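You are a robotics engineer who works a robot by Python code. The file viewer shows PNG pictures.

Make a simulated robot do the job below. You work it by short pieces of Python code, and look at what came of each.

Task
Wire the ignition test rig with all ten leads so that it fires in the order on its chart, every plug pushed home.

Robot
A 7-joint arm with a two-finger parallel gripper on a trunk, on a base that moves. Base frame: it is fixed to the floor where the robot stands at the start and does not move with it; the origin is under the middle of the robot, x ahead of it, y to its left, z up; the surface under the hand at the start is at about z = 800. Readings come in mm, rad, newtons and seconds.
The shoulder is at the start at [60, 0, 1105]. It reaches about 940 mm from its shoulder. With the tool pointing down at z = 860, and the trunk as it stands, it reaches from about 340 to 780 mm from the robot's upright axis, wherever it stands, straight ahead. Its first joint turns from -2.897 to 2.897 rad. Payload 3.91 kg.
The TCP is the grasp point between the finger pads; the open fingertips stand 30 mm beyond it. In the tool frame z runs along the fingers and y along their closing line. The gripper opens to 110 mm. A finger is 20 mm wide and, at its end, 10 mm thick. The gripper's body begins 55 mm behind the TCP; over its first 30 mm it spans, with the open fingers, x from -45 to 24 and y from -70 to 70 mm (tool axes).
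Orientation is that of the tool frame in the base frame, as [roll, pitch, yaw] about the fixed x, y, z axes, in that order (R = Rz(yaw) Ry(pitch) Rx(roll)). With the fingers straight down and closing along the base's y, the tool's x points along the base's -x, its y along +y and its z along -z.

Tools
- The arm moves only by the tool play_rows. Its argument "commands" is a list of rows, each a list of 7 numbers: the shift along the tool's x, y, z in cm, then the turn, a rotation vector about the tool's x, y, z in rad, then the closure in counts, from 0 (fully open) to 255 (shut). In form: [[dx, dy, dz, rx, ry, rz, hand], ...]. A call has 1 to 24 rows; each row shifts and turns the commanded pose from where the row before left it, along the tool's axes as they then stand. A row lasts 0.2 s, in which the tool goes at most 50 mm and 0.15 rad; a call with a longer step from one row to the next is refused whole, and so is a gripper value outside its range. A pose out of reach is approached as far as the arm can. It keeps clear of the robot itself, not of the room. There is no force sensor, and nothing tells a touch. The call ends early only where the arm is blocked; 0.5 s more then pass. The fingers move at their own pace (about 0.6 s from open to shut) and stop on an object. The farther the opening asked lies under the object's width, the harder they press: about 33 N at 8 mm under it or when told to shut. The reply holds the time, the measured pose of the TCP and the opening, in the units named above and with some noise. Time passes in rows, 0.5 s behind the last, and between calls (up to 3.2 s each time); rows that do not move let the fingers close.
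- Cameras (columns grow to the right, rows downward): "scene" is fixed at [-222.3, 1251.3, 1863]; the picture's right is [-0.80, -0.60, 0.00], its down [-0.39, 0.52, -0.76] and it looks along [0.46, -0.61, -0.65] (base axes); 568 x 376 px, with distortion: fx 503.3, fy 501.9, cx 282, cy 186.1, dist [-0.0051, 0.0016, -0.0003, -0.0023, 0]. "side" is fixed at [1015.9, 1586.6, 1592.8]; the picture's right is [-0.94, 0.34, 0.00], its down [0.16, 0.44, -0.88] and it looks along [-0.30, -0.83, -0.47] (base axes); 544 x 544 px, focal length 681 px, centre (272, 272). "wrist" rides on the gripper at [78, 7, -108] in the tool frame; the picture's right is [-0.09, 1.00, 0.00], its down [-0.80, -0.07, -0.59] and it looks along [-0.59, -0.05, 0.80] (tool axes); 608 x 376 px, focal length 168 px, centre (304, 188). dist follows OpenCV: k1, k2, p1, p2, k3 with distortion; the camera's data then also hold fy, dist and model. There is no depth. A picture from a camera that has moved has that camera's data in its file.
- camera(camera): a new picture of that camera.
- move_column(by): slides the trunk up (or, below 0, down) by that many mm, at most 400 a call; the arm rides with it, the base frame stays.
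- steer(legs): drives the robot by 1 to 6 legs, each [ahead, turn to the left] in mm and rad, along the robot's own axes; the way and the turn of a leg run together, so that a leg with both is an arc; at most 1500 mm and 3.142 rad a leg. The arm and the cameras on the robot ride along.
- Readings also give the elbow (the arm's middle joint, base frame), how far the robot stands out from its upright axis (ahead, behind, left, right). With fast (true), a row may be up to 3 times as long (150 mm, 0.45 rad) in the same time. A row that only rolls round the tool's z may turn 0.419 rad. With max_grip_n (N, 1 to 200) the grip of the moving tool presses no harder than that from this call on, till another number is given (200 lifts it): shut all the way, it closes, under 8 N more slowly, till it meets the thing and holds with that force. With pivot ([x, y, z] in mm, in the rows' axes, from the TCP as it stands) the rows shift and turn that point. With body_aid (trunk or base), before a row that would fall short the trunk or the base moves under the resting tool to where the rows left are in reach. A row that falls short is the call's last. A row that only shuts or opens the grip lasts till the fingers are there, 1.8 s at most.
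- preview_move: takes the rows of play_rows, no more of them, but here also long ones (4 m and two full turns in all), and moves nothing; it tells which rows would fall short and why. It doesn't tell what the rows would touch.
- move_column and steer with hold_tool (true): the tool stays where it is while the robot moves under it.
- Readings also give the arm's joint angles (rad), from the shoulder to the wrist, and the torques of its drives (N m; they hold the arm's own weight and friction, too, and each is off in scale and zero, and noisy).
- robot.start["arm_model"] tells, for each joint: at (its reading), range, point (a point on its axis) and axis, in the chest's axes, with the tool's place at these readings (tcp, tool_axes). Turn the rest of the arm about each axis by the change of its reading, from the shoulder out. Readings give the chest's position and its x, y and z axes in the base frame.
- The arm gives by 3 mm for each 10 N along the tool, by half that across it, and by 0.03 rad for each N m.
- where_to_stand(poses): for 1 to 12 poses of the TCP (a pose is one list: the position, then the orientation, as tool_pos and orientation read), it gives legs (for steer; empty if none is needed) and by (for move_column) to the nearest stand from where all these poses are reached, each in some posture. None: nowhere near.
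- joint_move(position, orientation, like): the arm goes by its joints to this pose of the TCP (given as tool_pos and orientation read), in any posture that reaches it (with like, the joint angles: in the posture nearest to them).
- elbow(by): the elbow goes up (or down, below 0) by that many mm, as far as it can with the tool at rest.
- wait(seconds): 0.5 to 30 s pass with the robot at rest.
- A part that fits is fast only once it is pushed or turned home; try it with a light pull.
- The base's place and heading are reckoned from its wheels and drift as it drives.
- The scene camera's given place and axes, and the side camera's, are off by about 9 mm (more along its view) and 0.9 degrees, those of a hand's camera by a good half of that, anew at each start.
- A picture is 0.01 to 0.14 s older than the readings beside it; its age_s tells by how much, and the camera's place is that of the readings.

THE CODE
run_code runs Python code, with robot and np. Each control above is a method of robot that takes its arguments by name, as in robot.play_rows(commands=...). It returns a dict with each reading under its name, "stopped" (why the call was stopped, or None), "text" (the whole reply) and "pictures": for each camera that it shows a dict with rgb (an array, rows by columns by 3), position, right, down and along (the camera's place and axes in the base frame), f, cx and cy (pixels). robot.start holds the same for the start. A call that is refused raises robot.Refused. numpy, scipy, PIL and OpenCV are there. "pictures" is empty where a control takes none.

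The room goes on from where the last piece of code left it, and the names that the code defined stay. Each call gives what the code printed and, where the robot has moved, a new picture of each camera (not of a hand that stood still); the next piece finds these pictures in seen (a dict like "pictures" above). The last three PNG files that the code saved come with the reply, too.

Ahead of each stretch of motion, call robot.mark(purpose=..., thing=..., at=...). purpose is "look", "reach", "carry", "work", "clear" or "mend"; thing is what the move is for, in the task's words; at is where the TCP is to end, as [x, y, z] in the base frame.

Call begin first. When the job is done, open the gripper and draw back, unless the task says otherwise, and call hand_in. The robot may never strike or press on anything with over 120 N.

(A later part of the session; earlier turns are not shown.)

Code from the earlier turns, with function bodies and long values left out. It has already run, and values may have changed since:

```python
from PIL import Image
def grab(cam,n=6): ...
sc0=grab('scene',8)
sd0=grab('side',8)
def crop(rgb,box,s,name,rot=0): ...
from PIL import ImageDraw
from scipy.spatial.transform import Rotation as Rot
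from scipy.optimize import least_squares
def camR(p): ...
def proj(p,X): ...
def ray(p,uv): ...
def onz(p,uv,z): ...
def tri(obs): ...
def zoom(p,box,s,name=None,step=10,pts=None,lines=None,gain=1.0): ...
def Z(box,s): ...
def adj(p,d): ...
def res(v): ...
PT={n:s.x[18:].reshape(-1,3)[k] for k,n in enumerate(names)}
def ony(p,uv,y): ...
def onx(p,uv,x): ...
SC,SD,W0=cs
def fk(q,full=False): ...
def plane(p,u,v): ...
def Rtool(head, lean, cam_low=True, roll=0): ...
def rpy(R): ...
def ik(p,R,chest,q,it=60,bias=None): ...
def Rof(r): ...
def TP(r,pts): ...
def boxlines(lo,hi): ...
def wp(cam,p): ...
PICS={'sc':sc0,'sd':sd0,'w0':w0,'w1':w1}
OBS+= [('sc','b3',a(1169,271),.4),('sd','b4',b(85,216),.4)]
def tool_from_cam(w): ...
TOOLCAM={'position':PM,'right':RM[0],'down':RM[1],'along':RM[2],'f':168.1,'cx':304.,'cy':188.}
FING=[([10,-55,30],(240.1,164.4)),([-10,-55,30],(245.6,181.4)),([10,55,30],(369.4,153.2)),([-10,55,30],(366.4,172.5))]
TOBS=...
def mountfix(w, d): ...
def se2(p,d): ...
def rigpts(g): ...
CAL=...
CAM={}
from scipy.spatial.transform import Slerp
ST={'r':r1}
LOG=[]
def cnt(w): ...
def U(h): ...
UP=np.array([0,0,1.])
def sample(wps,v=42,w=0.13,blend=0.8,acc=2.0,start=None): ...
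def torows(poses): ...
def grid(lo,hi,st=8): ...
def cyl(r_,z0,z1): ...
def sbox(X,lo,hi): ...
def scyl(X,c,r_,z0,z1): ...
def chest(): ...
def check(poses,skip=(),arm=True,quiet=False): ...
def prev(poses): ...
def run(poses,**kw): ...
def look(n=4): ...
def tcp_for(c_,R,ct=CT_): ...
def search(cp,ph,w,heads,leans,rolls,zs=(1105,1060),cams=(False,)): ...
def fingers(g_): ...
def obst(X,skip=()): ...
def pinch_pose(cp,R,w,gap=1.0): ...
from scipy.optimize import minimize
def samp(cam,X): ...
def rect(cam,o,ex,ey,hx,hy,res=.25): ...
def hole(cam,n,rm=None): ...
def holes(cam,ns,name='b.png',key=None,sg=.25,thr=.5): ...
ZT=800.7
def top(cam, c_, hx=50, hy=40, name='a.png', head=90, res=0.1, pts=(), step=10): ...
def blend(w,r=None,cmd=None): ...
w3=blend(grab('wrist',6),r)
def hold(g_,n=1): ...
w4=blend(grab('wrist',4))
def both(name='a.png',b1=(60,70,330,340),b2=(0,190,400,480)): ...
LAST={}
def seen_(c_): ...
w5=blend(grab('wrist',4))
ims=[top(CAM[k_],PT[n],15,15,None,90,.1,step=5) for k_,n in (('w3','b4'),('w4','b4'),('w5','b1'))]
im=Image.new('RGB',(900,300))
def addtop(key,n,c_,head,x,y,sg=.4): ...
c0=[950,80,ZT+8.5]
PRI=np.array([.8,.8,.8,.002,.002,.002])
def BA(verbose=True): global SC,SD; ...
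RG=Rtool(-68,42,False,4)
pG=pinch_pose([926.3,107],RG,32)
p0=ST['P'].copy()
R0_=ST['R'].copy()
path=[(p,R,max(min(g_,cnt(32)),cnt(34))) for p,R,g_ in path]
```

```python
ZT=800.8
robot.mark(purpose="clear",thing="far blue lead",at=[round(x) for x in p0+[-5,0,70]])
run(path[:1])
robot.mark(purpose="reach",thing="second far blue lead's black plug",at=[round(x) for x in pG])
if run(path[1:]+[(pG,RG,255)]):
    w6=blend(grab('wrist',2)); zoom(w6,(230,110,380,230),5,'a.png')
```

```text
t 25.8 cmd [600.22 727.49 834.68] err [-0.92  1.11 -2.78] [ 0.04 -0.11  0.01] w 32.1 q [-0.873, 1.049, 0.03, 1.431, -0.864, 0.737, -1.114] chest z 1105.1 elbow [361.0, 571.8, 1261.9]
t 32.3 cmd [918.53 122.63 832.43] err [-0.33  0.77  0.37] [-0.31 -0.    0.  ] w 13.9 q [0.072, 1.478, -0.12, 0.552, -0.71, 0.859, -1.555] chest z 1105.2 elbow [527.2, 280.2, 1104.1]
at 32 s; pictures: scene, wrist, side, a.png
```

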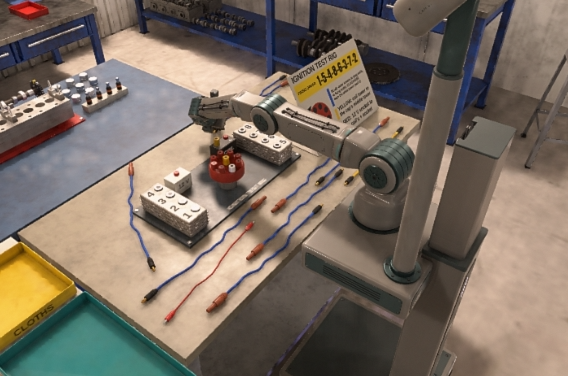

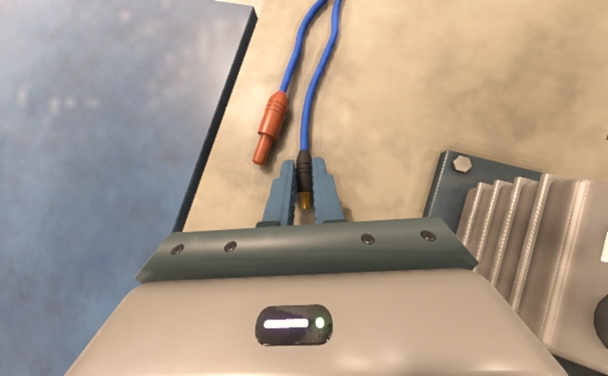

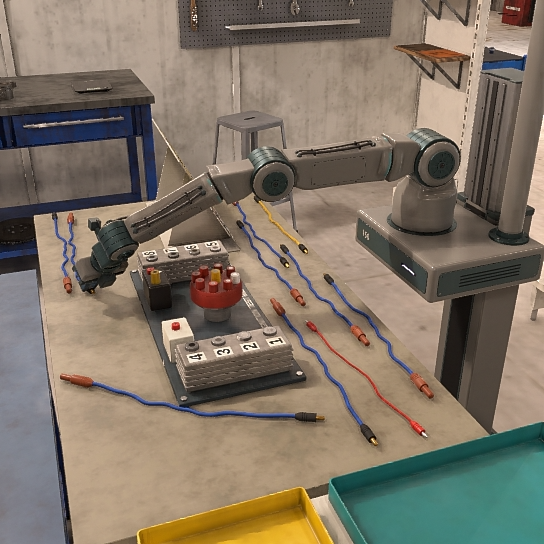

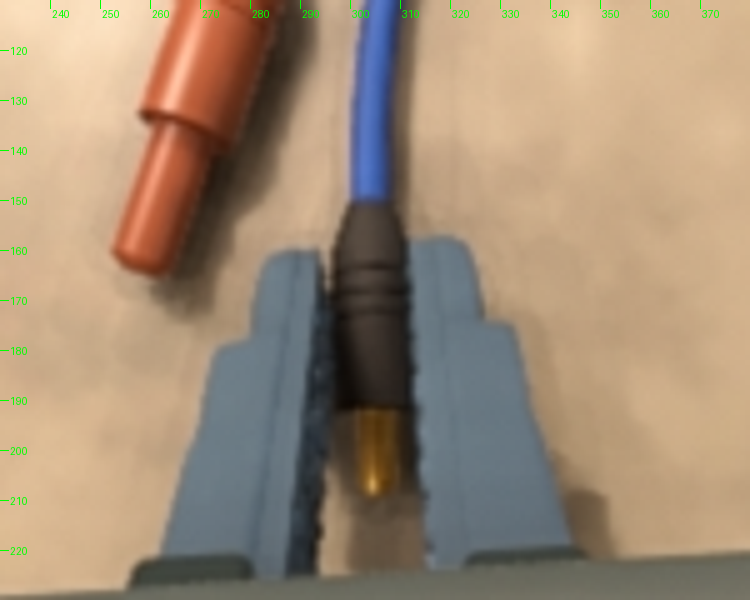

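```python
Rend=Rtool(-22,38,False); pend=pinch_pose([618,778],Rend,30,gap=4)
robot.mark(purpose="carry",thing="second far blue lead",at=[round(x) for x in pend])
wps=[(pG+[-15,25,85],Rtool(-70,42,False,2),255),([868,350,935],Rtool(-66,42,False),255),([868,600,935],Rtool(-28,42,False),255),([830,730,925],Rtool(-4,42,False),255),(pend+[45,-5,45],Rend,255),(pend,Rend,255,.5)]
path=sample(wps,v=38,w=.12,blend=.7); w_=check(path)
```

```text
29 rows; nearest [(('fing', 'table'), (4.0, 28)), (('body', 'tray'), (29.2, 28)), (('body', 'coil'), (29.4, 0)), (('body', 'blockR'), (34.8, 0)), (('body', 'CP'), (42.4, 0)), (('body', 'table'), (49.3, 0))]
 q end [-1.    1.16 -0.04  1.23 -0.88  0.85 -1.11  0.02  0.  ] 
 min [-1.    1.12 -0.14  0.6  -0.91  0.73 -1.78  0.    0.  ] 
 max [ 0.06  1.44  0.07  1.23 -0.71  1.04 -1.11  0.04  0.  ]  max step [0.06 0.08 0.03 0.08 0.02 0.05 0.12]
at 32 s; pictures: none, as the robot has not moved
```

```python
run(path)
```

```text
t 39.0 cmd [603.16 784.   834.6 ] err [ 0.34  0.1  -0.3 ] [-0.15 -0.05  0.14] w 13.9 q [-1.004, 1.155, -0.052, 1.23, -0.871, 0.838, -1.119] chest z 1105.2 elbow [332.5, 608.6, 1226.5]
at 39 s; pictures: scene, wrist, side
```

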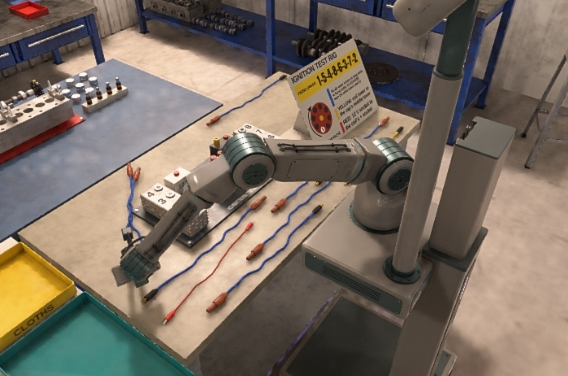

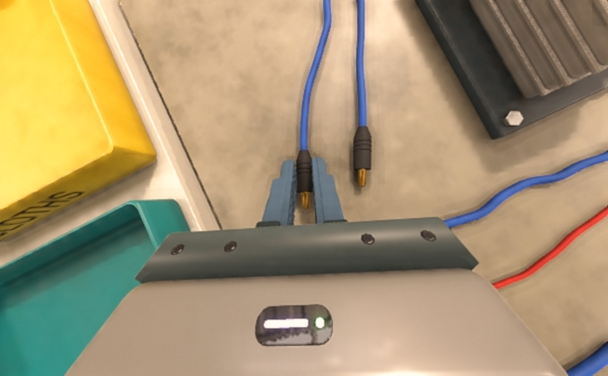

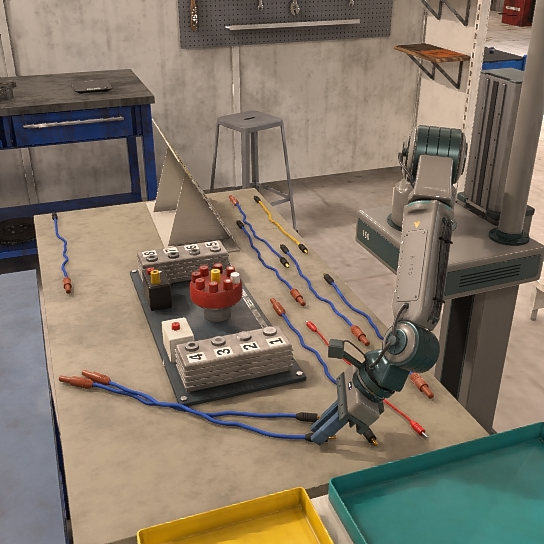

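```python
sd=grab('side',4)
im=Image.new('RGB',(1000,600)); im.paste(zoom(sd0,(45,250,95,310),10),(0,0)); im.paste(zoom(sd,(45,250,95,310),10),(500,0)); im.save('a.png')
RH=Rtool(-52,52,False,5); pH=pinch_pose([969,62],RH,48)
p0=ST['P'].copy(); R0_=ST['R'].copy()
path=hold(cnt(32))+sample([(p0+[-5,0,70],R0_,cnt(32)),([650,680,975],Rtool(-28,40,False),cnt(40)),([850,250,985],Rtool(-44,48,False,3),cnt(48)),(pH+[-15,14,75],RH,cnt(48)),(pH,RH,cnt(48),.45)],v=42,w=.12,blend=.6)
path=[(p,R,max(min(g_,cnt(32)),cnt(48))) for p,R,g_ in path]
check(path); prev(path); print(pH)
```

```text
29 rows; nearest [(('fing', 'table'), (1.0, 28)), (('body', 'table'), (26.2, 28)), (('body', 'tray'), (29.2, 0)), (('arm', 'CT'), (35.1, 28)), (('arm', 'CP'), (37.5, 28)), (('body', 'coil'), (38.0, 28))]
 q end [ 0.12  1.51 -0.19  0.56 -0.89  0.55 -1.58  0.01  0.  ] 
 min [-1.    0.75 -0.34  0.56 -1.03  0.41 -1.58  0.    0.  ] 
 max [ 0.12  1.51 -0.04  1.67 -0.85  0.89 -1.12  0.06  0.01]  max step [0.07 0.09 0.03 0.15 0.03 0.05 0.05]
every row is in reach
[955.29  77.29 831.01]
at 39 s; pictures: scene, wrist, side, a.png
```

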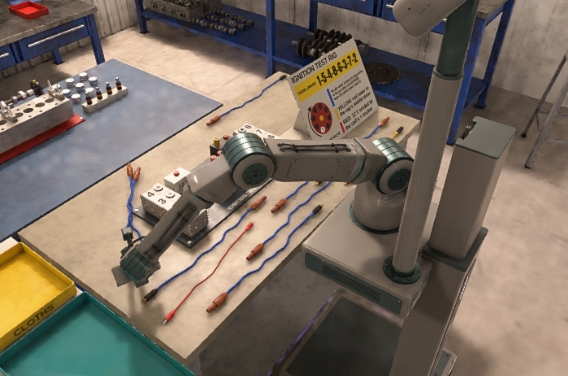

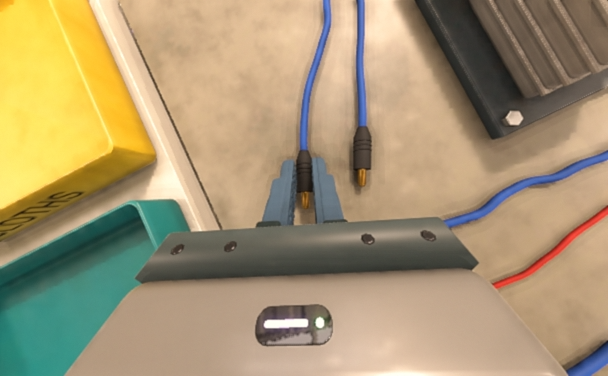

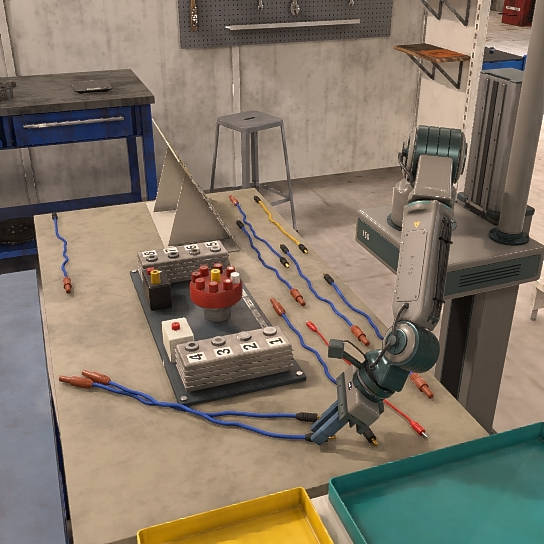

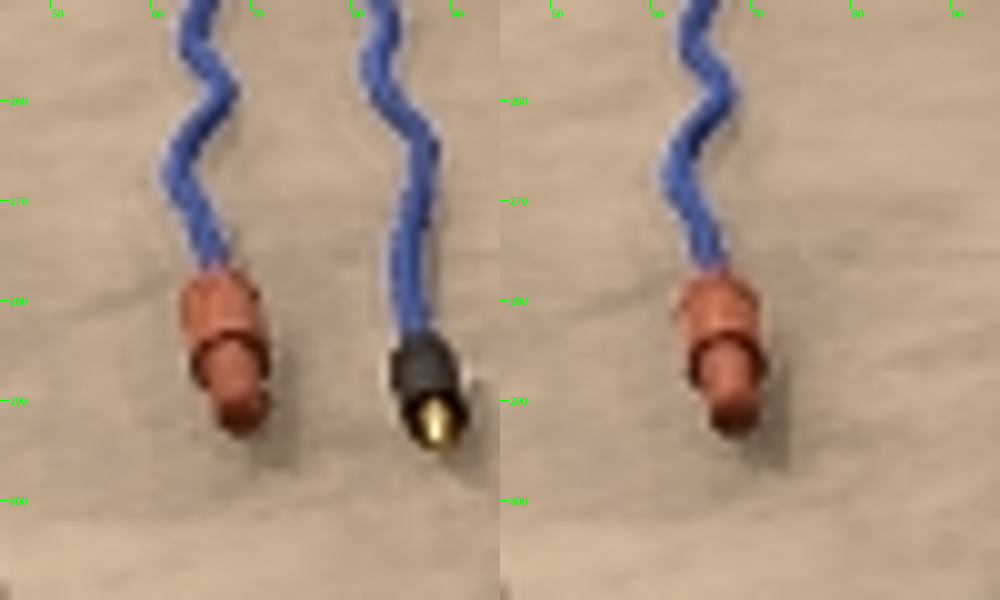

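```python
robot.mark(purpose="clear",thing="second far blue lead",at=[round(x) for x in p0+[-5,0,70]])
run(path[:1])
robot.mark(purpose="reach",thing="third far blue lead's orange plug",at=[round(x) for x in pH])
if run(path[1:]+[(pH,RH,255)]):
    w6=blend(grab('wrist',2)); zoom(w6,(230,110,380,230),5,'a.png')
Rend=Rtool(-16,40,False); pend=pinch_pose([628,826],Rend,30,gap=8)
wps=[(pH+[-35,35,85],Rtool(-60,48,False,2),255),([880,350,935],Rtool(-60,46,False),255),([880,610,940],Rtool(-24,46,False),255),([835,770,930],Rtool(4,46,False),255),(pend+[45,-5,50],Rend,255),(pend,Rend,255,.5)]
path=sample(wps,v=38,w=.12,blend=.7); w_=check(path)
```

```text
t 39.7 cmd [603.16 784.   834.6 ] err [-0.46  0.1  -1.8 ] [-0.03 -0.16  0.31] w 31.8 q [-1.009, 1.157, -0.056, 1.234, -0.873, 0.836, -1.114] chest z 1105.1 elbow [331.7, 608.3, 1223.1]
t 47.0 cmd [955.29  77.29 831.01] err [-0.69  0.61 -0.21] [-0.07 -0.02  0.18] w 17.3 q [0.127, 1.511, -0.171, 0.56, -0.909, 0.553, -1.573] chest z 1105.2 elbow [525.1, 254.8, 1091.6]
31 rows; nearest [(('body', 'tray'), (7.0, 30)), (('fing', 'table'), (8.0, 30)), (('fing', 'tray'), (21.7, 30)), (('body', 'table'), (34.9, 0)), (('arm', 'CT'), (41.1, 0)), (('arm', 'CP'), (45.0, 0))]
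 q end [-1.    1.23  0.01  1.05 -0.93  0.9  -1.21  0.02  0.  ] 
 min [-1.    1.15 -0.17  0.6  -0.98  0.57 -1.84  0.    0.  ] 
 max [ 0.12  1.48  0.1   1.05 -0.83  0.96 -1.21  0.04  0.01]  max step [0.06 0.09 0.03 0.11 0.02 0.07 0.12]
at 47 s; pictures: scene, wrist, side, a.png
```

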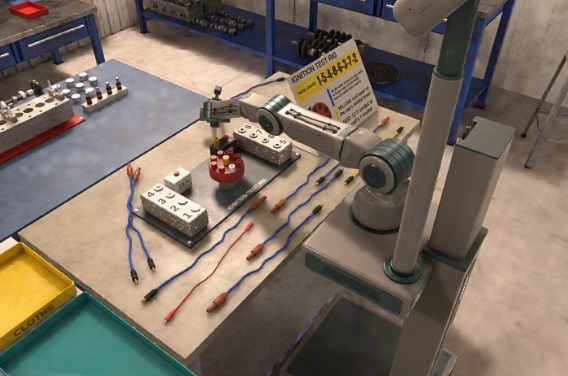

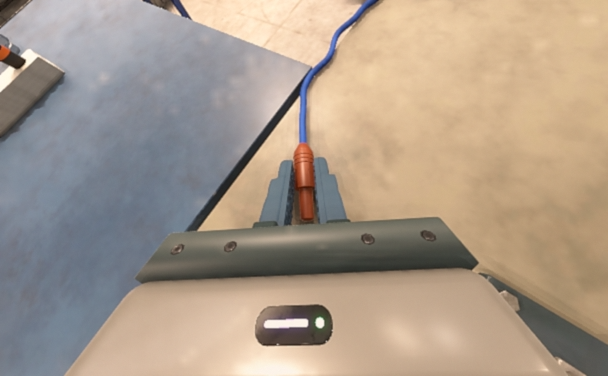

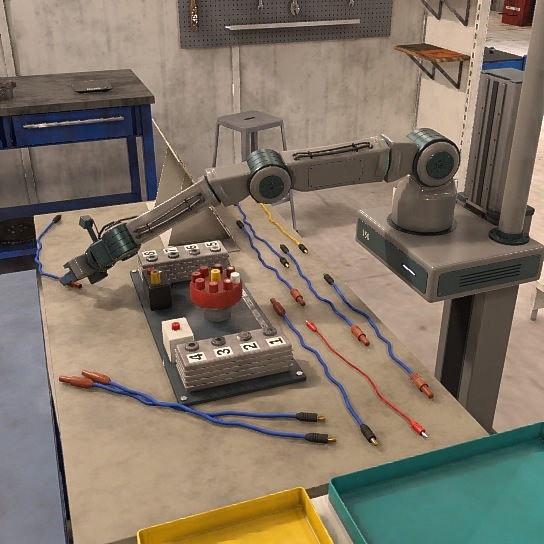

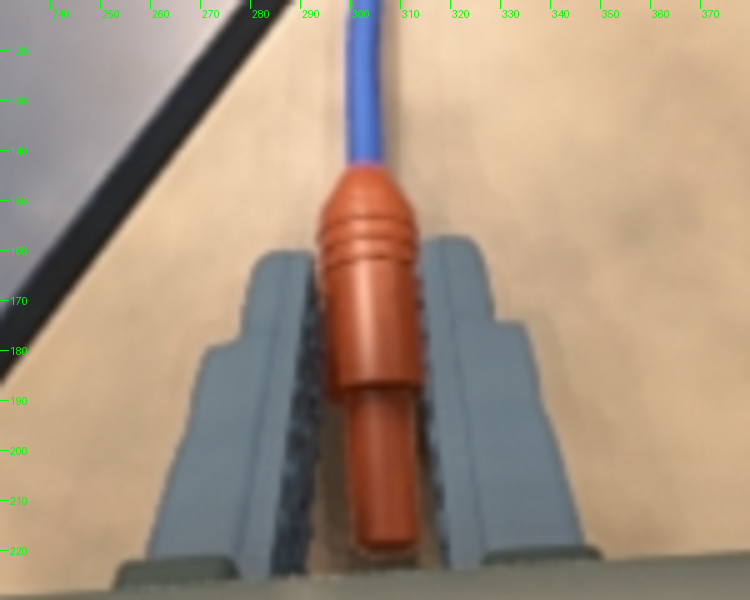

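```python
Rend=Rtool(-18,36,False); pend=pinch_pose([626,824],Rend,30,gap=9)
robot.mark(purpose="carry",thing="third far blue lead",at=[round(x) for x in pend])
wps=[(pH+[-50,45,85],Rtool(-66,47,False,2),255),([868,350,935],Rtool(-66,44,False),255),([868,610,940],Rtool(-28,44,False),255),([825,770,930],Rtool(0,44,False),255),(pend+[45,-5,50],Rend,255),(pend,Rend,255,.5)]
path=sample(wps,v=38,w=.12,blend=.7); w_=check(path)
Q=check(path,quiet=True)
if w_[0][1][0]>5 and w_[1][1][0]>10: run(path)
```

```text
31 rows; nearest [(('fing', 'table'), (9.0, 30)), (('body', 'tray'), (13.3, 30)), (('fing', 'tray'), (24.0, 30)), (('body', 'table'), (34.2, 0)), (('arm', 'CT'), (40.1, 0)), (('arm', 'CP'), (44.4, 0))]
 q end [-0.96  1.23  0.06  1.02 -0.88  0.93 -1.26  0.02  0.  ] 
 min [-0.96  1.15 -0.18  0.6  -0.94  0.57 -1.82  0.    0.  ] 
 max [ 0.11  1.48  0.12  1.02 -0.78  1.05 -1.26  0.03  0.  ]  max step [0.05 0.09 0.03 0.11 0.03 0.09 0.1 ]
t 54.2 cmd [611.47 828.72 839.95] err [-0.87 -0.62 -0.05] [-0.34 -0.65 -0.19] w 17.3 q [-0.979, 1.227, 0.028, 1.033, -0.86, 0.918, -1.253] chest z 1105.3 elbow [342.4, 614.5, 1194.5]
at 54 s; pictures: scene, wrist, side
```

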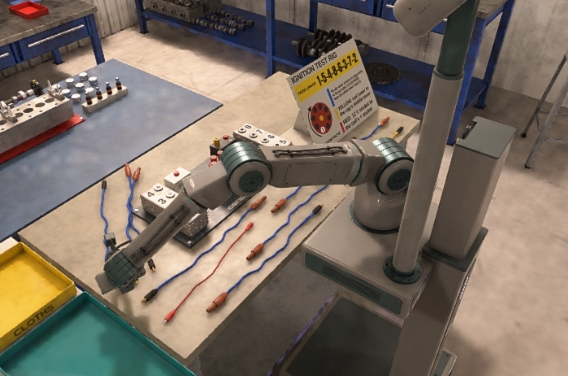

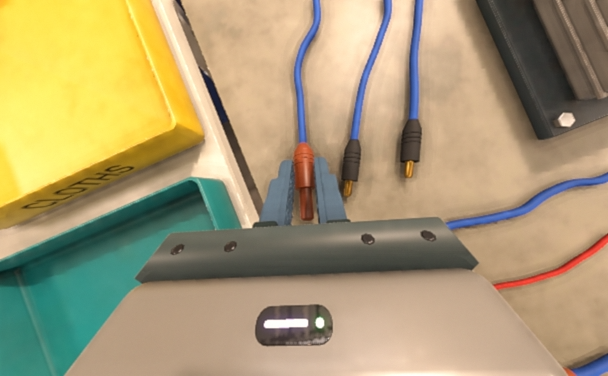

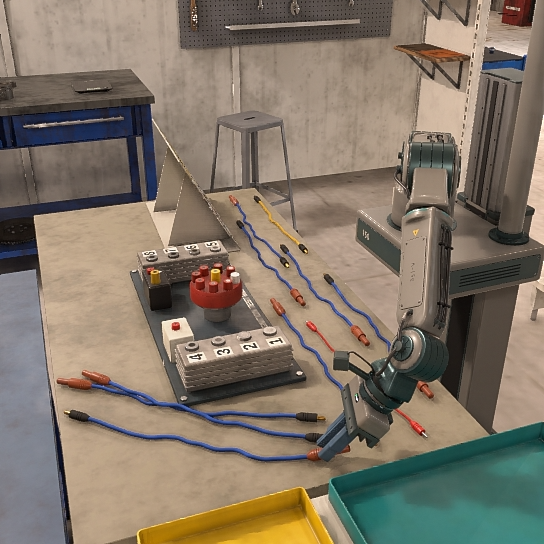

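```python
p0=ST['P'].copy(); R0_=ST['R'].copy()
d=PT['R2t']-PT['R2r']; hd=np.degrees(np.arctan2(d[1],d[0]))
Rg=Rtool(hd,45,False); cg=PT['R2r']+U(hd)*13; cg[2]=ZT+6
pg=tcp_for(cg,Rg); pre=pg-Rg[:,2]*12+UP*22
path=hold(cnt(32))+sample([(p0+[-8,-8,60],Rtool(-12,28,False),cnt(32)),([520,800,925],Rtool(45,12,False),cnt(32)),(pre+[0,-8,25],Rg,cnt(32)),(pre,Rg,cnt(32),.4)],v=42,w=.13,blend=.7)
path=[(p,R,cnt(32)) for p,R,g_ in path]
check(path); prev(path); print(pg,pre)
```

```text
23 rows; nearest [(('fing', 'table'), (9.0, 0)), (('body', 'tray'), (13.3, 0)), (('fing', 'tray'), (15.2, 0)), (('body', 'table'), (57.2, 0)), (('arm', 'tray'), (109.4, 0)), (('cam', 'tray'), (115.9, 0))]
 q end [-0.36  0.97  0.54  1.93 -1.23 -0.26 -2.96  0.02  0.01] 
 min [-0.97  0.86  0.04  1.02 -1.27 -0.26 -2.96  0.    0.  ] 
 max [-0.32  1.23  0.63  1.96 -0.78  0.92 -1.27  0.04  0.01]  max step [0.05 0.08 0.06 0.08 0.07 0.12 0.13]
every row is in reach
[445.06 791.58 828.01] [446.27 783.18 858.5 ]
at 54 s; pictures: scene, wrist, side
```

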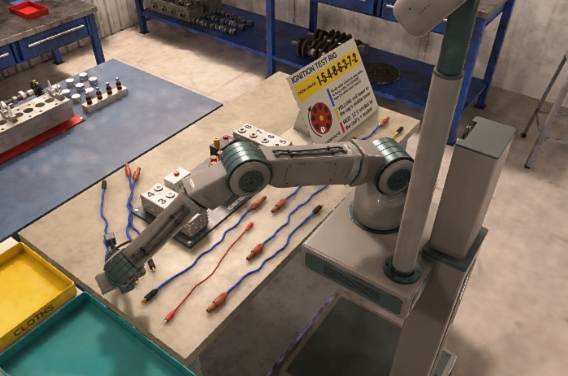

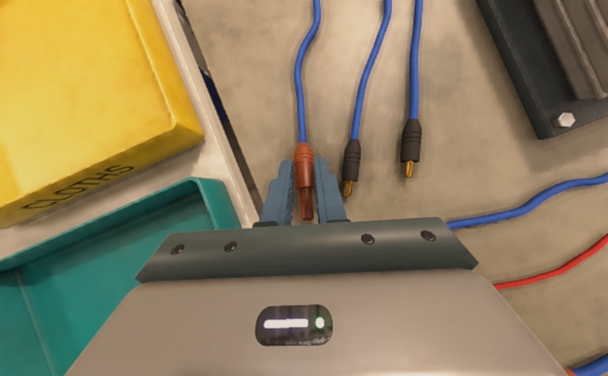

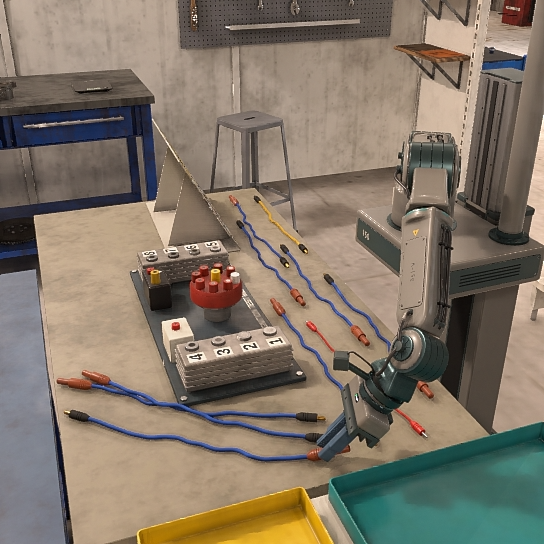

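```python
path=hold(cnt(32))+sample([(p0+[-8,-10,60],Rtool(-28,30,False),cnt(32)),([560,790,935],Rtool(-110,6,False),cnt(32)),([490,770,925],Rtool(160,14,False),cnt(32)),(pre+[0,-6,16],Rtool(hd+4,43,False),cnt(32)),(pre,Rg,cnt(32),.4)],v=42,w=.145,blend=.9)
path=[(p,R,cnt(32)) for p,R,g_ in path]
check(path); prev(path)
print(max(np.linalg.norm(r_[3:6]) for r_ in torows(path)))
```

```text
35 rows; nearest [(('fing', 'table'), (9.0, 0)), (('body', 'tray'), (13.3, 0)), (('fing', 'tray'), (15.2, 0)), (('body', 'table'), (57.2, 0)), (('arm', 'tray'), (109.4, 0)), (('cam', 'tray'), (115.9, 0))]
 q end [-0.33  0.98  0.58  1.93  1.93  0.23  0.13  0.    0.  ] 
 min [-0.97  0.82 -0.05  0.93 -0.85  0.18 -1.27  0.    0.  ] 
 max [-0.3   1.23  0.62  1.93  1.93  1.25  1.06  0.04  0.03]  max step [0.15 0.09 0.2  0.06 0.38 0.15 0.35]
every row is in reach
0.14317715794644484
at 54 s; pictures: scene, wrist, side
```

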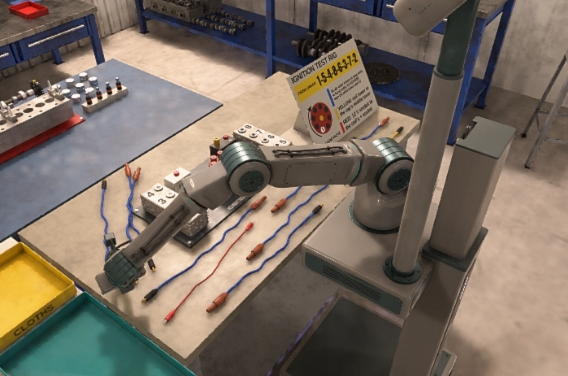

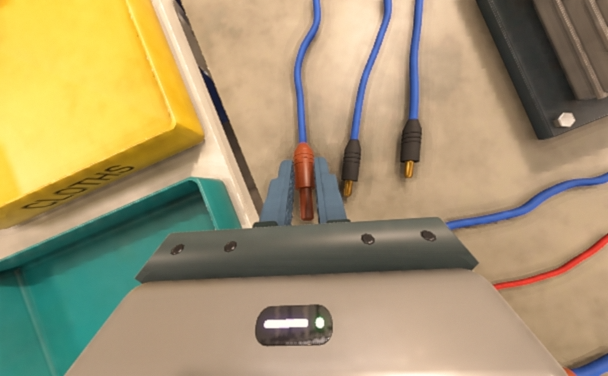

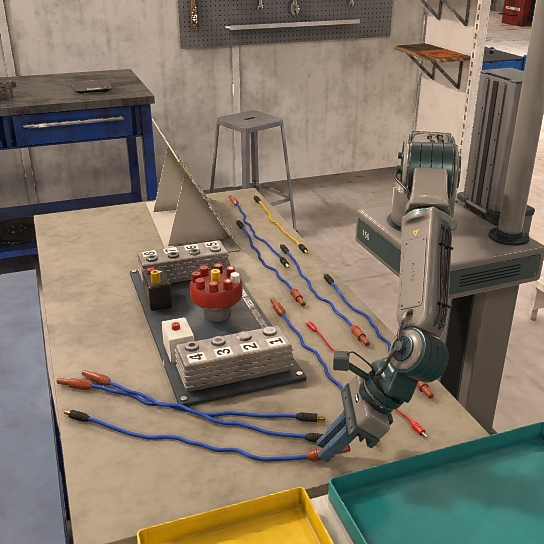

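```python
robot.mark(purpose="clear",thing="third far blue lead",at=[round(x) for x in p0+[-8,-10,60]])
run(path[:1])
robot.mark(purpose="reach",thing="red lead's plug",at=[round(x) for x in pg])
run(path[1:])
def wl(n=4):
    w=blend(grab('wrist',n)); return mountfix(w,CAL['m'])
wc=wl(); top(wc,cg,40,30,'a.png',hd,.08,step=5);
```

```text
t 54.9 cmd [611.47 828.72 839.95] err [-0.47 -1.02 -1.75] [-0.16 -0.11 -0.08] w 32.1 q [-0.974, 1.232, 0.035, 1.026, -0.853, 0.918, -1.264] chest z 1105.1 elbow [344.8, 613.0, 1194.8]
t 62.6 cmd [446.27 783.18 858.5 ] err [-2.07 -0.68 -1.7 ] [-0.17 -0.17 -0.11] w 32.1 q [-0.405, 0.946, 0.48, 1.937, 1.913, 0.3, 0.206] chest z 1104.7 elbow [439.0, 452.4, 1298.6]
at 63 s; pictures: scene, wrist, side, a.png
```

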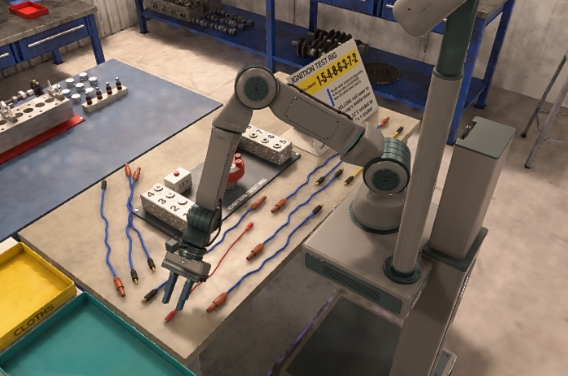

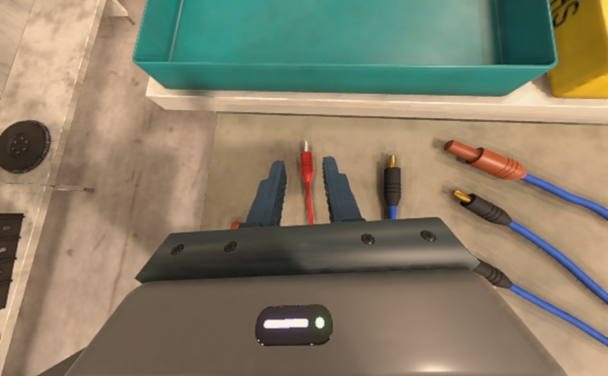

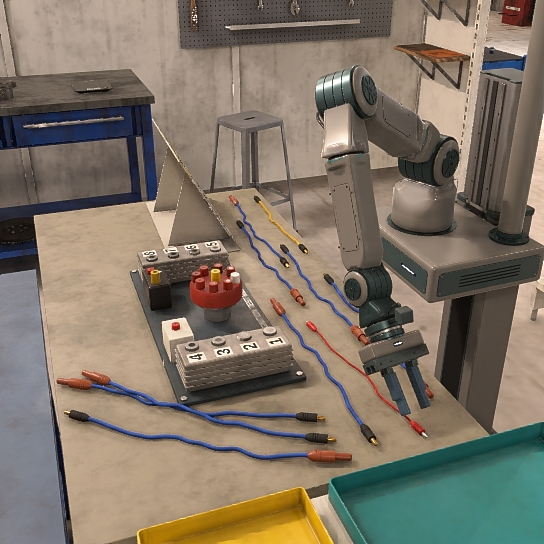

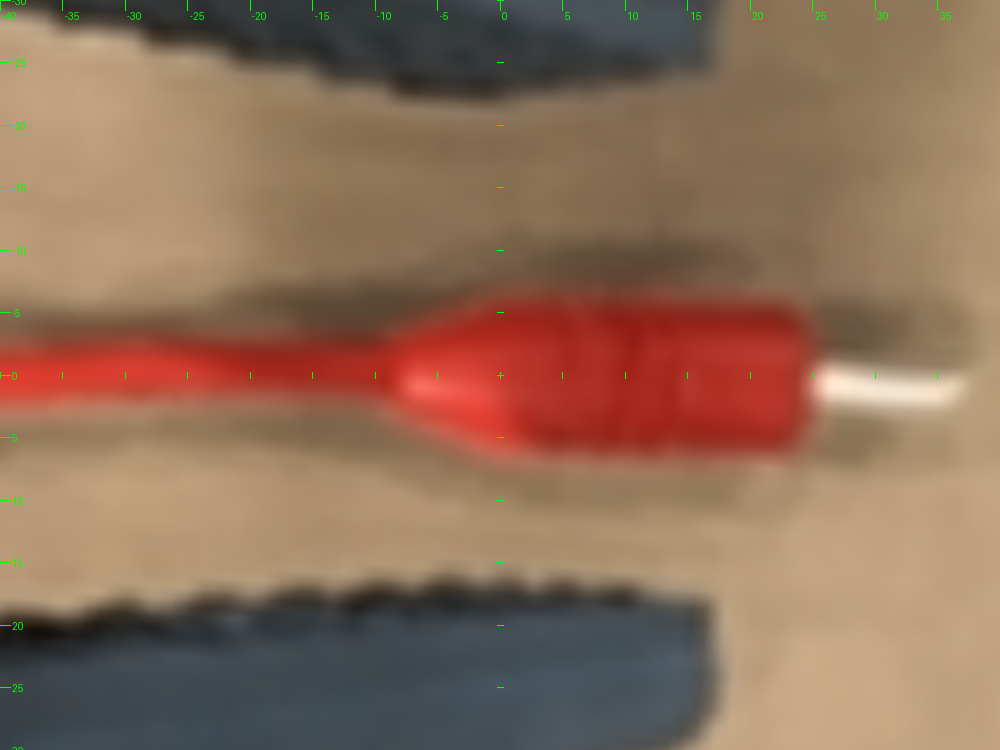

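```python
PLUG={'r':dict(r=6.0,body=32,pin=14.5,pr=2.0,grip=16.5),'k':dict(r=7.2,body=38,pin=15,pr=3.5,grip=20),'o':dict(r=9.0,body=45,pin=28,pr=6.1,grip=23)}
HELD={}
def grasp_pose(sh,head,kind,lean=45,gap=0.3,grip=None):
    """sh: xy of the plug's shoulder on its axis"""
    R=Rtool(head,lean,False); l=np.radians(lean); P_=PLUG[kind]
    corner=R@[-10,0,30]; r_=P_['r']
    # middle of the contact line, measured from the lowest corner along the plug
    midu=0.5*r_*(1/np.tan(l)-np.tan(l))
    c_=np.r_[np.array(sh)[:2],ZT+gap]-U(head)*((grip or P_['grip'])+midu)
    return c_-corner,R
def inhand(lean,kind):
    l=np.radians(lean); ax=np.array([np.cos(l),0,np.sin(l)]); up=np.array([np.sin(l),0,-np.cos(l)])
    return ax,up,np.array([-10,0,30.])+up*PLUG[kind]['r']
def tcam(w):
    q=adj(TOOLCAM,CAL['m']); q['rgb']=w['rgb']; return q
def showheld(w,lean,kind,name='a.png'):
    ax,up,o=inhand(lean,kind); hx,hy,res=(45,16,.08); o2=o+ax*(15 if kind!='o' else 20)
    I=Image.fromarray(rect(tcam(w),o2,ax,[0,1,0],hx,hy,res)); D=ImageDraw.Draw(I); s0=(o2-o)@ax
    for x in range(-30,70,5):
        X=(x-s0+hx)/res; D.line([X,0,X,10],fill=(0,255,0)); D.text((X+2,10),str(x),fill=(0,255,0)); D.line([X,hy/res-3,X,hy/res+3],fill=(0,255,0))
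    for y in range(-15,16,5): Y=(y+hy)/res; D.line([0,Y,10,Y],fill=(0,255,0)); D.text((12,Y-5),str(y),fill=(0,255,0))
    if name: I.save(name)
    return I
def pick(pg,Rg,g0=None,**kw):
    path=sample([(pg,Rg,g0)],v=13,acc=1.5); path+=[(pg,Rg,path[-1][2]),(pg,Rg,255)]
    w_=check(path,quiet=True); print(w_[:3]); t0=np.array(ST['r']['joint torques']); ok=run(path,**kw); print('torque change',np.array(ST['r']['joint torques'])-t0); return ok
sh=cg+U(hd)*23+U(hd-90)*0.3; hd2=hd-1
pg,Rg=grasp_pose(sh,hd2,'r'); print(pg)
pick(pg,Rg)
wh=wl(); showheld(wh,45,'r'); zoom(wh,(250,110,360,230),7,'b.png');
```

```text
[443.89 797.98 829.38]
[(('fing', 'table'), (0.3, 6)), (('body', 'table'), (35.7, 6)), (('fing', 'tray'), (50.2, 4))]
t 64.2 cmd [443.89 797.98 829.38] err [-2.89 -0.58 -1.58] [-0.3  -0.06 -0.08] w 11.7 q [-0.482, 1.007, 0.419, 1.885, 2.023, 0.335, 0.131] chest z 1104.8 elbow [434.5, 479.4, 1278.8]
torque change [-0.78  1.46 -0.44  0.05  0.   -0.19 -0.06]
at 64 s; pictures: scene, wrist, side, a.png, b.png
```

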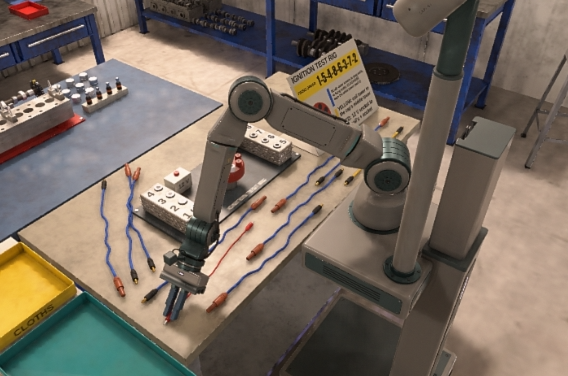

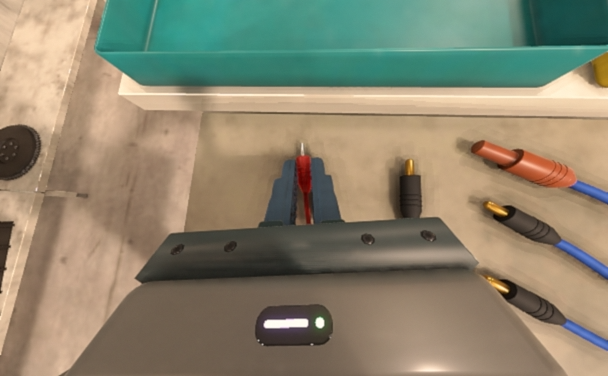

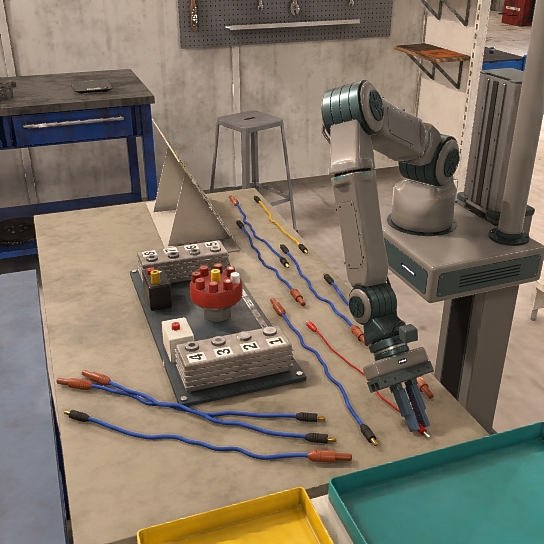

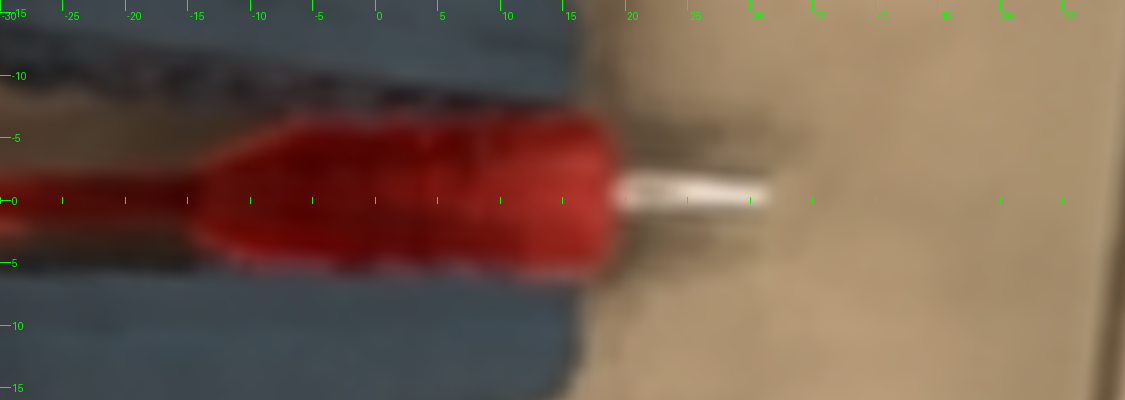

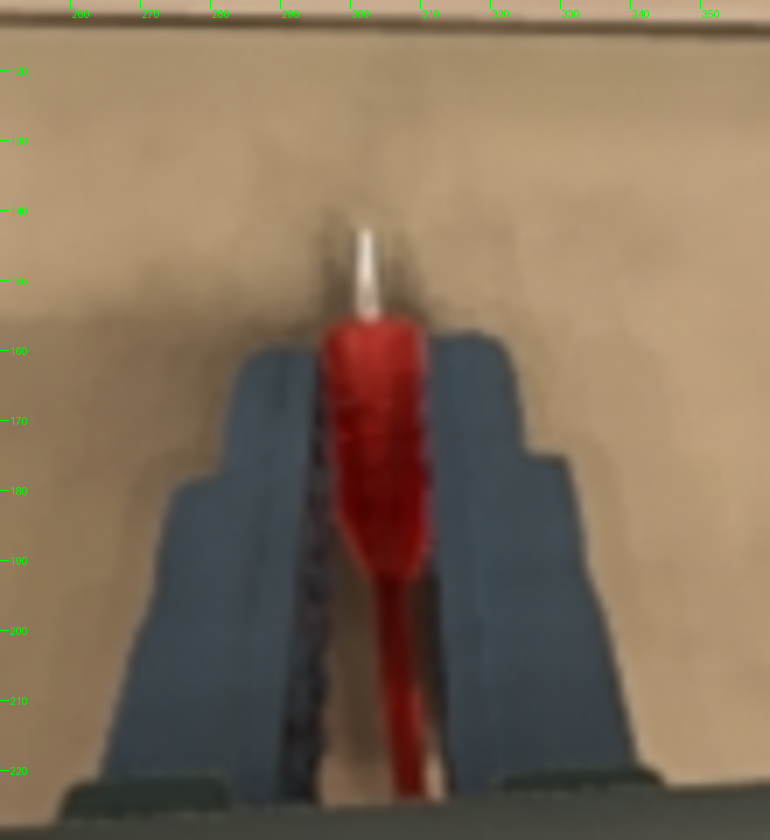

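```python
def sethold(kind,lean,s,y=0.,dup=0.):
    ax,up,o=inhand(lean,kind); HELD.update(kind=kind,lean=lean,ax=ax,up=up,tip=o+ax*s+[0,y,0]+up*dup,s=s,y=y)
sethold('r',45,31.5,-0.4)
def ins_pose(n,head,h_):
    R=Rtool(head,90-HELD['lean'],True); return PT[n]+UP*h_-R@HELD['tip'],R
def tipw(p=None,R=None):
    return (ST['P'] if p is None else p)+(ST['R'] if R is None else R)@HELD['tip']
def at_tip(X,R): return np.array(X,float)-R@HELD['tip']
def slerp(R1,R2,t): return Slerp([0,1],Rot.from_matrix([R1,R2]))(t).as_matrix()
ph,Rh=ins_pose('V',-60,9); print(Rh@HELD['ax'])
p0=ST['P'].copy(); R0_=ST['R'].copy()
wps=[(p0+[5,-10,50],slerp(R0_,Rh,.12),255),(at_tip([640,620,975],slerp(R0_,Rh,.65)),slerp(R0_,Rh,.65),255),(ph+[-20,20,55],Rh,255),(ph,Rh,255,.4)]
path=sample(wps,v=36,w=.12,blend=.8); check(path);
E=np.array([np.r_[l[0],np.array(l[2]['tool_pos'])-l[0],Rot.from_matrix(Rof(l[2])@l[1].T).as_rotvec()*57.3] for l in LOG]); print(E.round(1))
```

```text
[-0.  0. -1.]
22 rows; nearest [(('fing', 'table'), (7.1, 0)), (('fing', 'V'), (26.4, 21)), (('fing', 'box'), (35.5, 21)), (('body', 'table'), (44.7, 0)), (('fing', 'tray'), (53.4, 0)), (('fing', 'blockL'), (56.0, 21))]
 q end [-0.08  1.12  0.69  1.3   1.67 -1.41 -0.89  0.01  0.  ] 
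 min [-0.47  0.93  0.45  1.3   1.67 -1.47 -0.9   0.    0.  ] 
 max [0.   1.12 1.12 1.88 2.13 0.28 0.39 0.03 0.02]  max step [0.2  0.1  0.31 0.06 0.3  0.38 0.32]
[[ 730.   270.  1035.     0.2    0.5   -0.1   -0.2    0.1    0. ]
 [ 872.7  114.3  861.9   -1.5    0.7   -1.4    0.1   -0.1    0. ]
 [ 875.2  109.3  833.9    0.2    0.4    0.4    0.1   -0.1   -0. ]
 [ 877.4  544.5  917.5   -1.6   -1.2   -0.4    0.3   -0.2    0.2]
 [ 600.2  727.5  834.7    0.9    0.5   -0.4    0.    -0.1    0. ]
 [ 600.2  727.5  834.7   -0.9    1.1   -2.8    0.    -0.1    0. ]
 [ 779.3  368.7  982.3   -2.    -1.5   -3.1   -0.1    0.     0.2]
 [ 918.5  122.6  832.4   -0.3    0.8    0.4   -0.3   -0.     0. ]
 [ 867.3  574.   934.8   -0.3   -0.4   -2.7   -0.    -0.3    0.2]
 [ 603.2  784.   834.6    0.3    0.1   -0.3   -0.1   -0.1    0.1]
 [ 603.2  784.   834.6   -0.5    0.1   -1.8   -0.    -0.2    0.3]
 [ 802.   353.2  982.6   -0.9   -1.    -1.     0.1   -0.     0.2]
 [ 955.3   77.3  831.    -0.7    0.6   -0.2   -0.1   -0.     0.2]
 [ 867.8  569.8  939.2   -1.6   -1.5   -3.    -0.1   -0.2    0.2]
 [ 611.5  828.7  839.9   -0.9   -0.6   -0.    -0.3   -0.7   -0.2]
 [ 611.5  828.7  839.9   -0.5   -1.    -1.7   -0.2   -0.1   -0.1]
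 [ 533.4  782.4  931.2   -1.2   -1.    -2.6    0.1    0.     0.1]
 [ 446.3  783.2  858.5   -2.1   -0.7   -1.7   -0.2   -0.2   -0.1]
 [ 443.9  798.   829.4   -2.9   -0.6   -1.6   -0.3   -0.1   -0.1]]
at 64 s; pictures: none, as the robot has not moved
```

```python
robot.mark(purpose="carry",thing="red lead's plug to the 12 V socket",at=[round(x) for x in ph])
run(path)
def plug_outline(p,R,cam):
    P_=PLUG[HELD['kind']]; t=p+R@HELD['tip']; ax=R@HELD['ax']; s_=np.cross(ax,t-cam['position']); s_/=np.linalg.norm(s_)
    prof=[(0,P_['pr']*.6),(2,P_['pr']),(P_['pin'],P_['pr']),(P_['pin'],P_['r']),(P_['pin']+P_['body']-8,P_['r']),(P_['pin']+P_['body'],3)]
    X=[t-ax*a_+s_*r_ for a_,r_ in prof]+[t-ax*a_-s_*r_ for a_,r_ in prof[::-1]]; return proj(cam,X+X[:1])
def circ(cam,c_,r_): return proj(cam,[c_+r_*U(a_) for a_ in range(0,361,15)])
SR={'T':(10,4),'W':(13.5,6.3),'C':(10,4),'V':(8,2.2)}
def views(n,wc=None,name='a.png',nn=4):
    wc=wc or wl(nn); LAST['w']=wc; p,R=tool_from_cam(mountfix(wc,-CAL['m'])); ims=[]; sr=SR['V' if n=='CP' else n[0]]
    for cam,hw,s in ((wc,34,8),(wp(SD,seen_('side')),17,16),(wp(SC,seen_('scene')),17,16)):
        u,v=proj(cam,PT[n]+UP*12)[0]; L=[plug_outline(p,R,cam),circ(cam,PT[n],sr[0]),circ(cam,PT[n],sr[1])]
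        box=(round(u)-hw,round(v)-hw,round(u)+hw,round(v)+hw)
        ims.append((zoom(cam,box,s,step=5 if s>10 else 10,gain=1.15),zoom(cam,box,s,step=0,lines=L,gain=1.15)))
    im=Image.new('RGB',(544*3,544*2))
    for i,(A,B) in enumerate(ims): im.paste(A,(544*i,0)); im.paste(B,(544*i,544))
    im.resize((1428,952),Image.LANCZOS).save(name); print('tip est',p+R@HELD['tip']-PT[n]); return wc
wc=views('V'); print(holes(wc,['V'],'b.png'))
```

```text
t 69.2 cmd [774.23 464.94 928.78] err [-2.23  0.76 -2.98] [-0.11 -0.23  0.01] w 11.6 q [-0.129, 1.084, 0.581, 1.309, 1.742, -1.349, -0.885] chest z 1104.2 elbow [490.7, 376.4, 1255.5]
tip est [-1.59  0.51  7.6 ]
{'V': (array([ 3.15, -4.55]), np.float64(0.20414142416106157))}
at 69 s; pictures: scene, wrist, side, a.png, b.png
```

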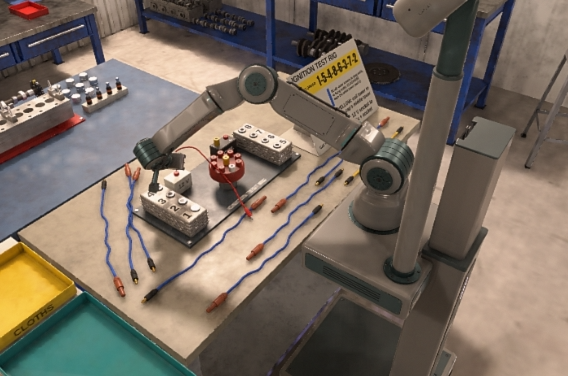

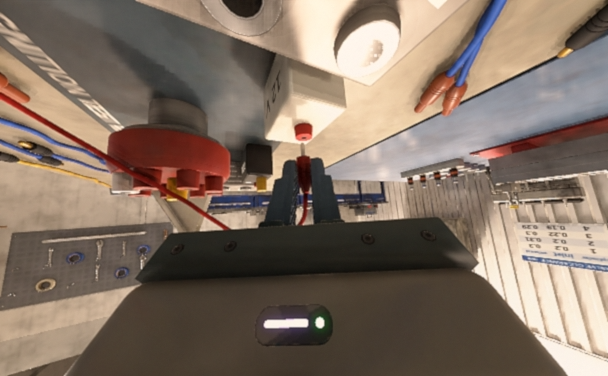

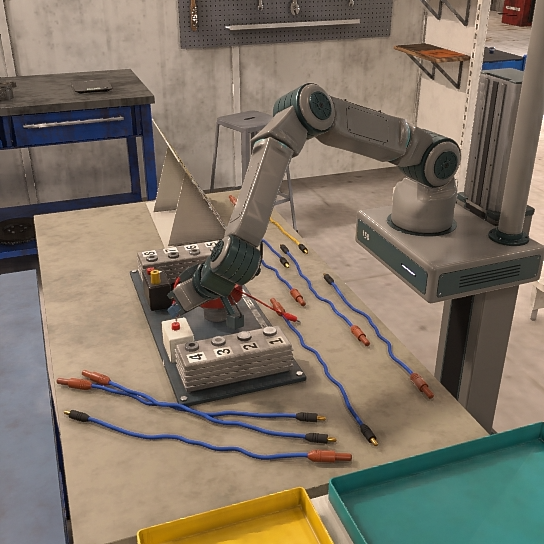

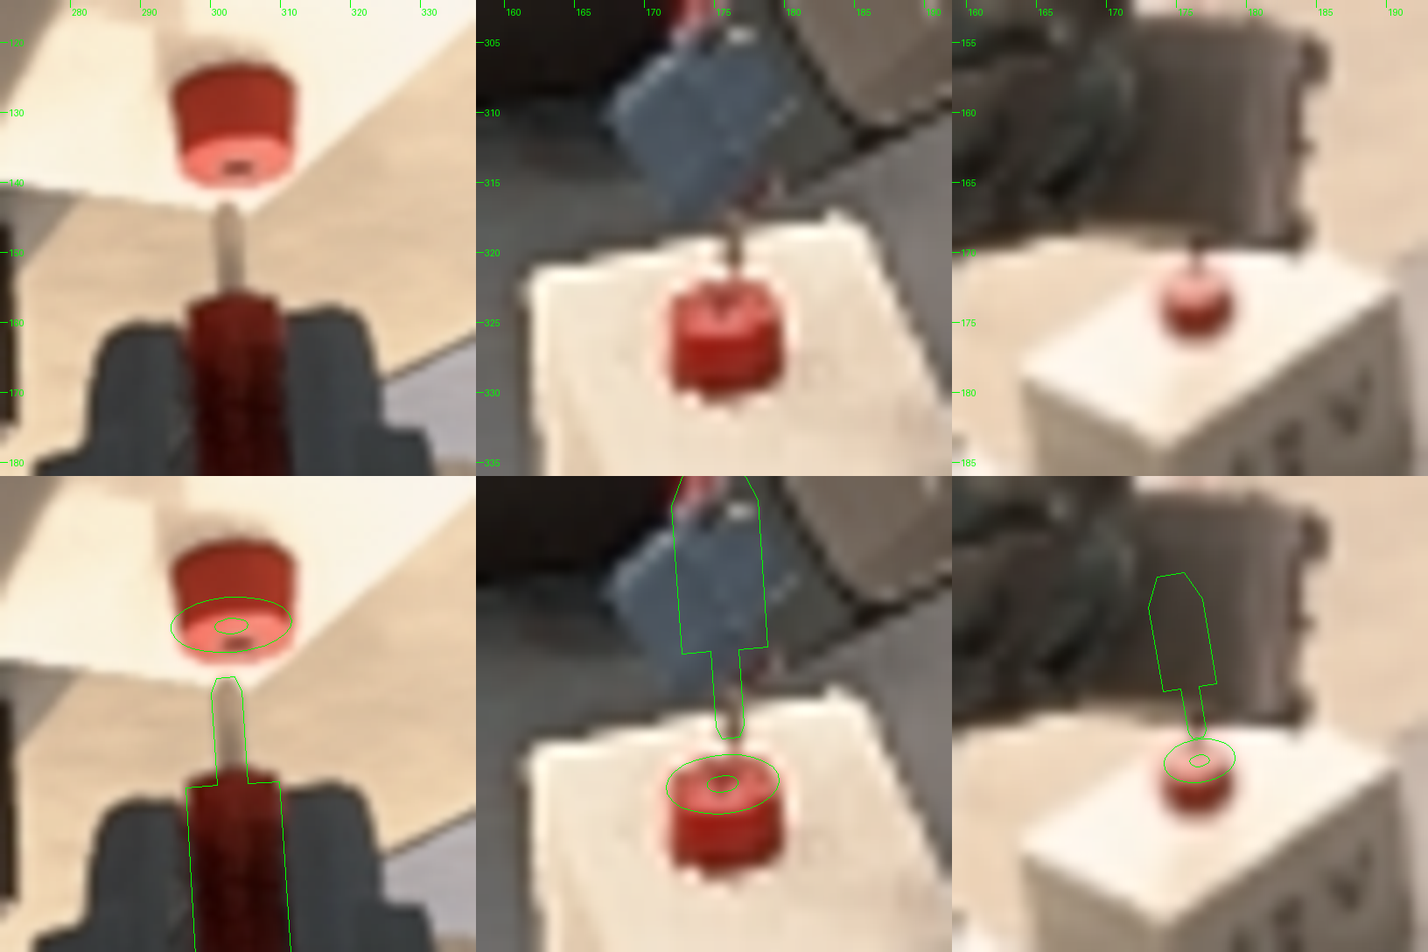

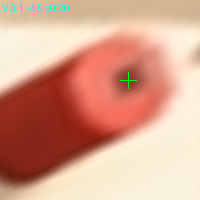

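```python
def hole(cam,n,rm=None,sr=6):
    rm=rm or (6.5 if n in('CP','V') else {'T':8.,'W':11.5,'C':8.}[n[0]]); rr=np.linspace(.5,rm,14); th=np.linspace(0,2*np.pi,32,endpoint=False)
    G=np.stack([rr[:,None]*np.cos(th),rr[:,None]*np.sin(th),0*rr[:,None]*th],-1); w=rr[:,None,None]**.5
    def cost(d):
        I=samp(cam,PT[n]+[d[0],d[1],0]+G)
        m=I.mean(1,keepdims=True); return (w*(I-m)**2).sum()/((w*(I-(I*w).sum((0,1))/w.sum()/32)**2).sum()+1e-6)+(np.linalg.norm(d)>sr+3)
    v=PT[n]-cam['position']; v[2]=0; v/=np.linalg.norm(v); v=v[:2]; s_=np.array([-v[1],v[0]])
    best=min([(cost(v*x+s_*y),*(v*x+s_*y)) for x in np.arange(-sr,sr+.1,1.5) for y in np.arange(-3,3.1,1)])
    s=minimize(cost,best[1:],method='Nelder-Mead',options=dict(xatol=.03,fatol=1e-4,initial_simplex=np.array(best[1:])+[[0,0],[.5,0],[0,.5]]))
    return s.x,s.fun
def pnp(wc,obs,sp=1.5,sr=.0025):
    ns=list(obs); X=np.array([PT[n] for n in ns]); UV=np.array([obs[n][:2] for n in ns]); 
    dist=np.linalg.norm(X-wc['position'],axis=1); sg=np.sqrt(np.array([obs[n][2] if len(obs[n])>2 else .25 for n in ns])**2+(np.array([.5 if n in('V','CP','CT') else .3 for n in ns])*168/dist)**2)[:,None]
    f_=lambda v: np.r_[((proj(adj(wc,v),X)-UV)/sg).ravel(),v[:3]/sp,v[3:]/sr]
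    s=least_squares(f_,np.zeros(6),x_scale=[1,1,1,.003,.003,.003],loss='soft_l1',f_scale=2); c_=adj(wc,s.x)
    p,R=tool_from_cam(mountfix(c_,-CAL['m'])); C=np.linalg.inv(s.jac.T@s.jac)
    print('pnp shift',s.x*[1,1,1,57.3,57.3,57.3],'sd',np.sqrt(np.diag(C))[:3],'res',{n:tuple(np.round(e_,1).tolist()) for n,e_ in zip(ns,proj(c_,X)-UV)})
    return c_,p,R
def autoobs(wc,ns,thr=.3,name='b.png'):
    o=holes(wc,ns,name); return {n:proj(wc,PT[n]+[d[0],d[1],0])[0] for n,(d,c_) in o.items() if c_<thr}
ob=autoobs(wc,['V','W4','W3']); print(ob)
c_,p,R=pnp(wc,ob); print('tip',p+R@HELD['tip']-PT['V'])
zoom(c_,(90,0,420,210),4.5,'a.png',step=20,lines=[circ(c_,PT[n],10 if n[0] in 'TC' else 13.5 if n[0]=='W' else 8) for n in ['T%d'%i for i in range(8)]+['TC','CT','V','W4','W3']]);
```

```text
{'V': array([303.9 , 137.95])}
pnp shift [-0.82  0.4  -1.8   0.04  0.03 -0.01] sd [0.87 1.31 0.9 ] res {'V': (-0.1, -0.2)}
tip [-2.47  0.93  5.69]
at 69 s; pictures: b.png, a.png
```

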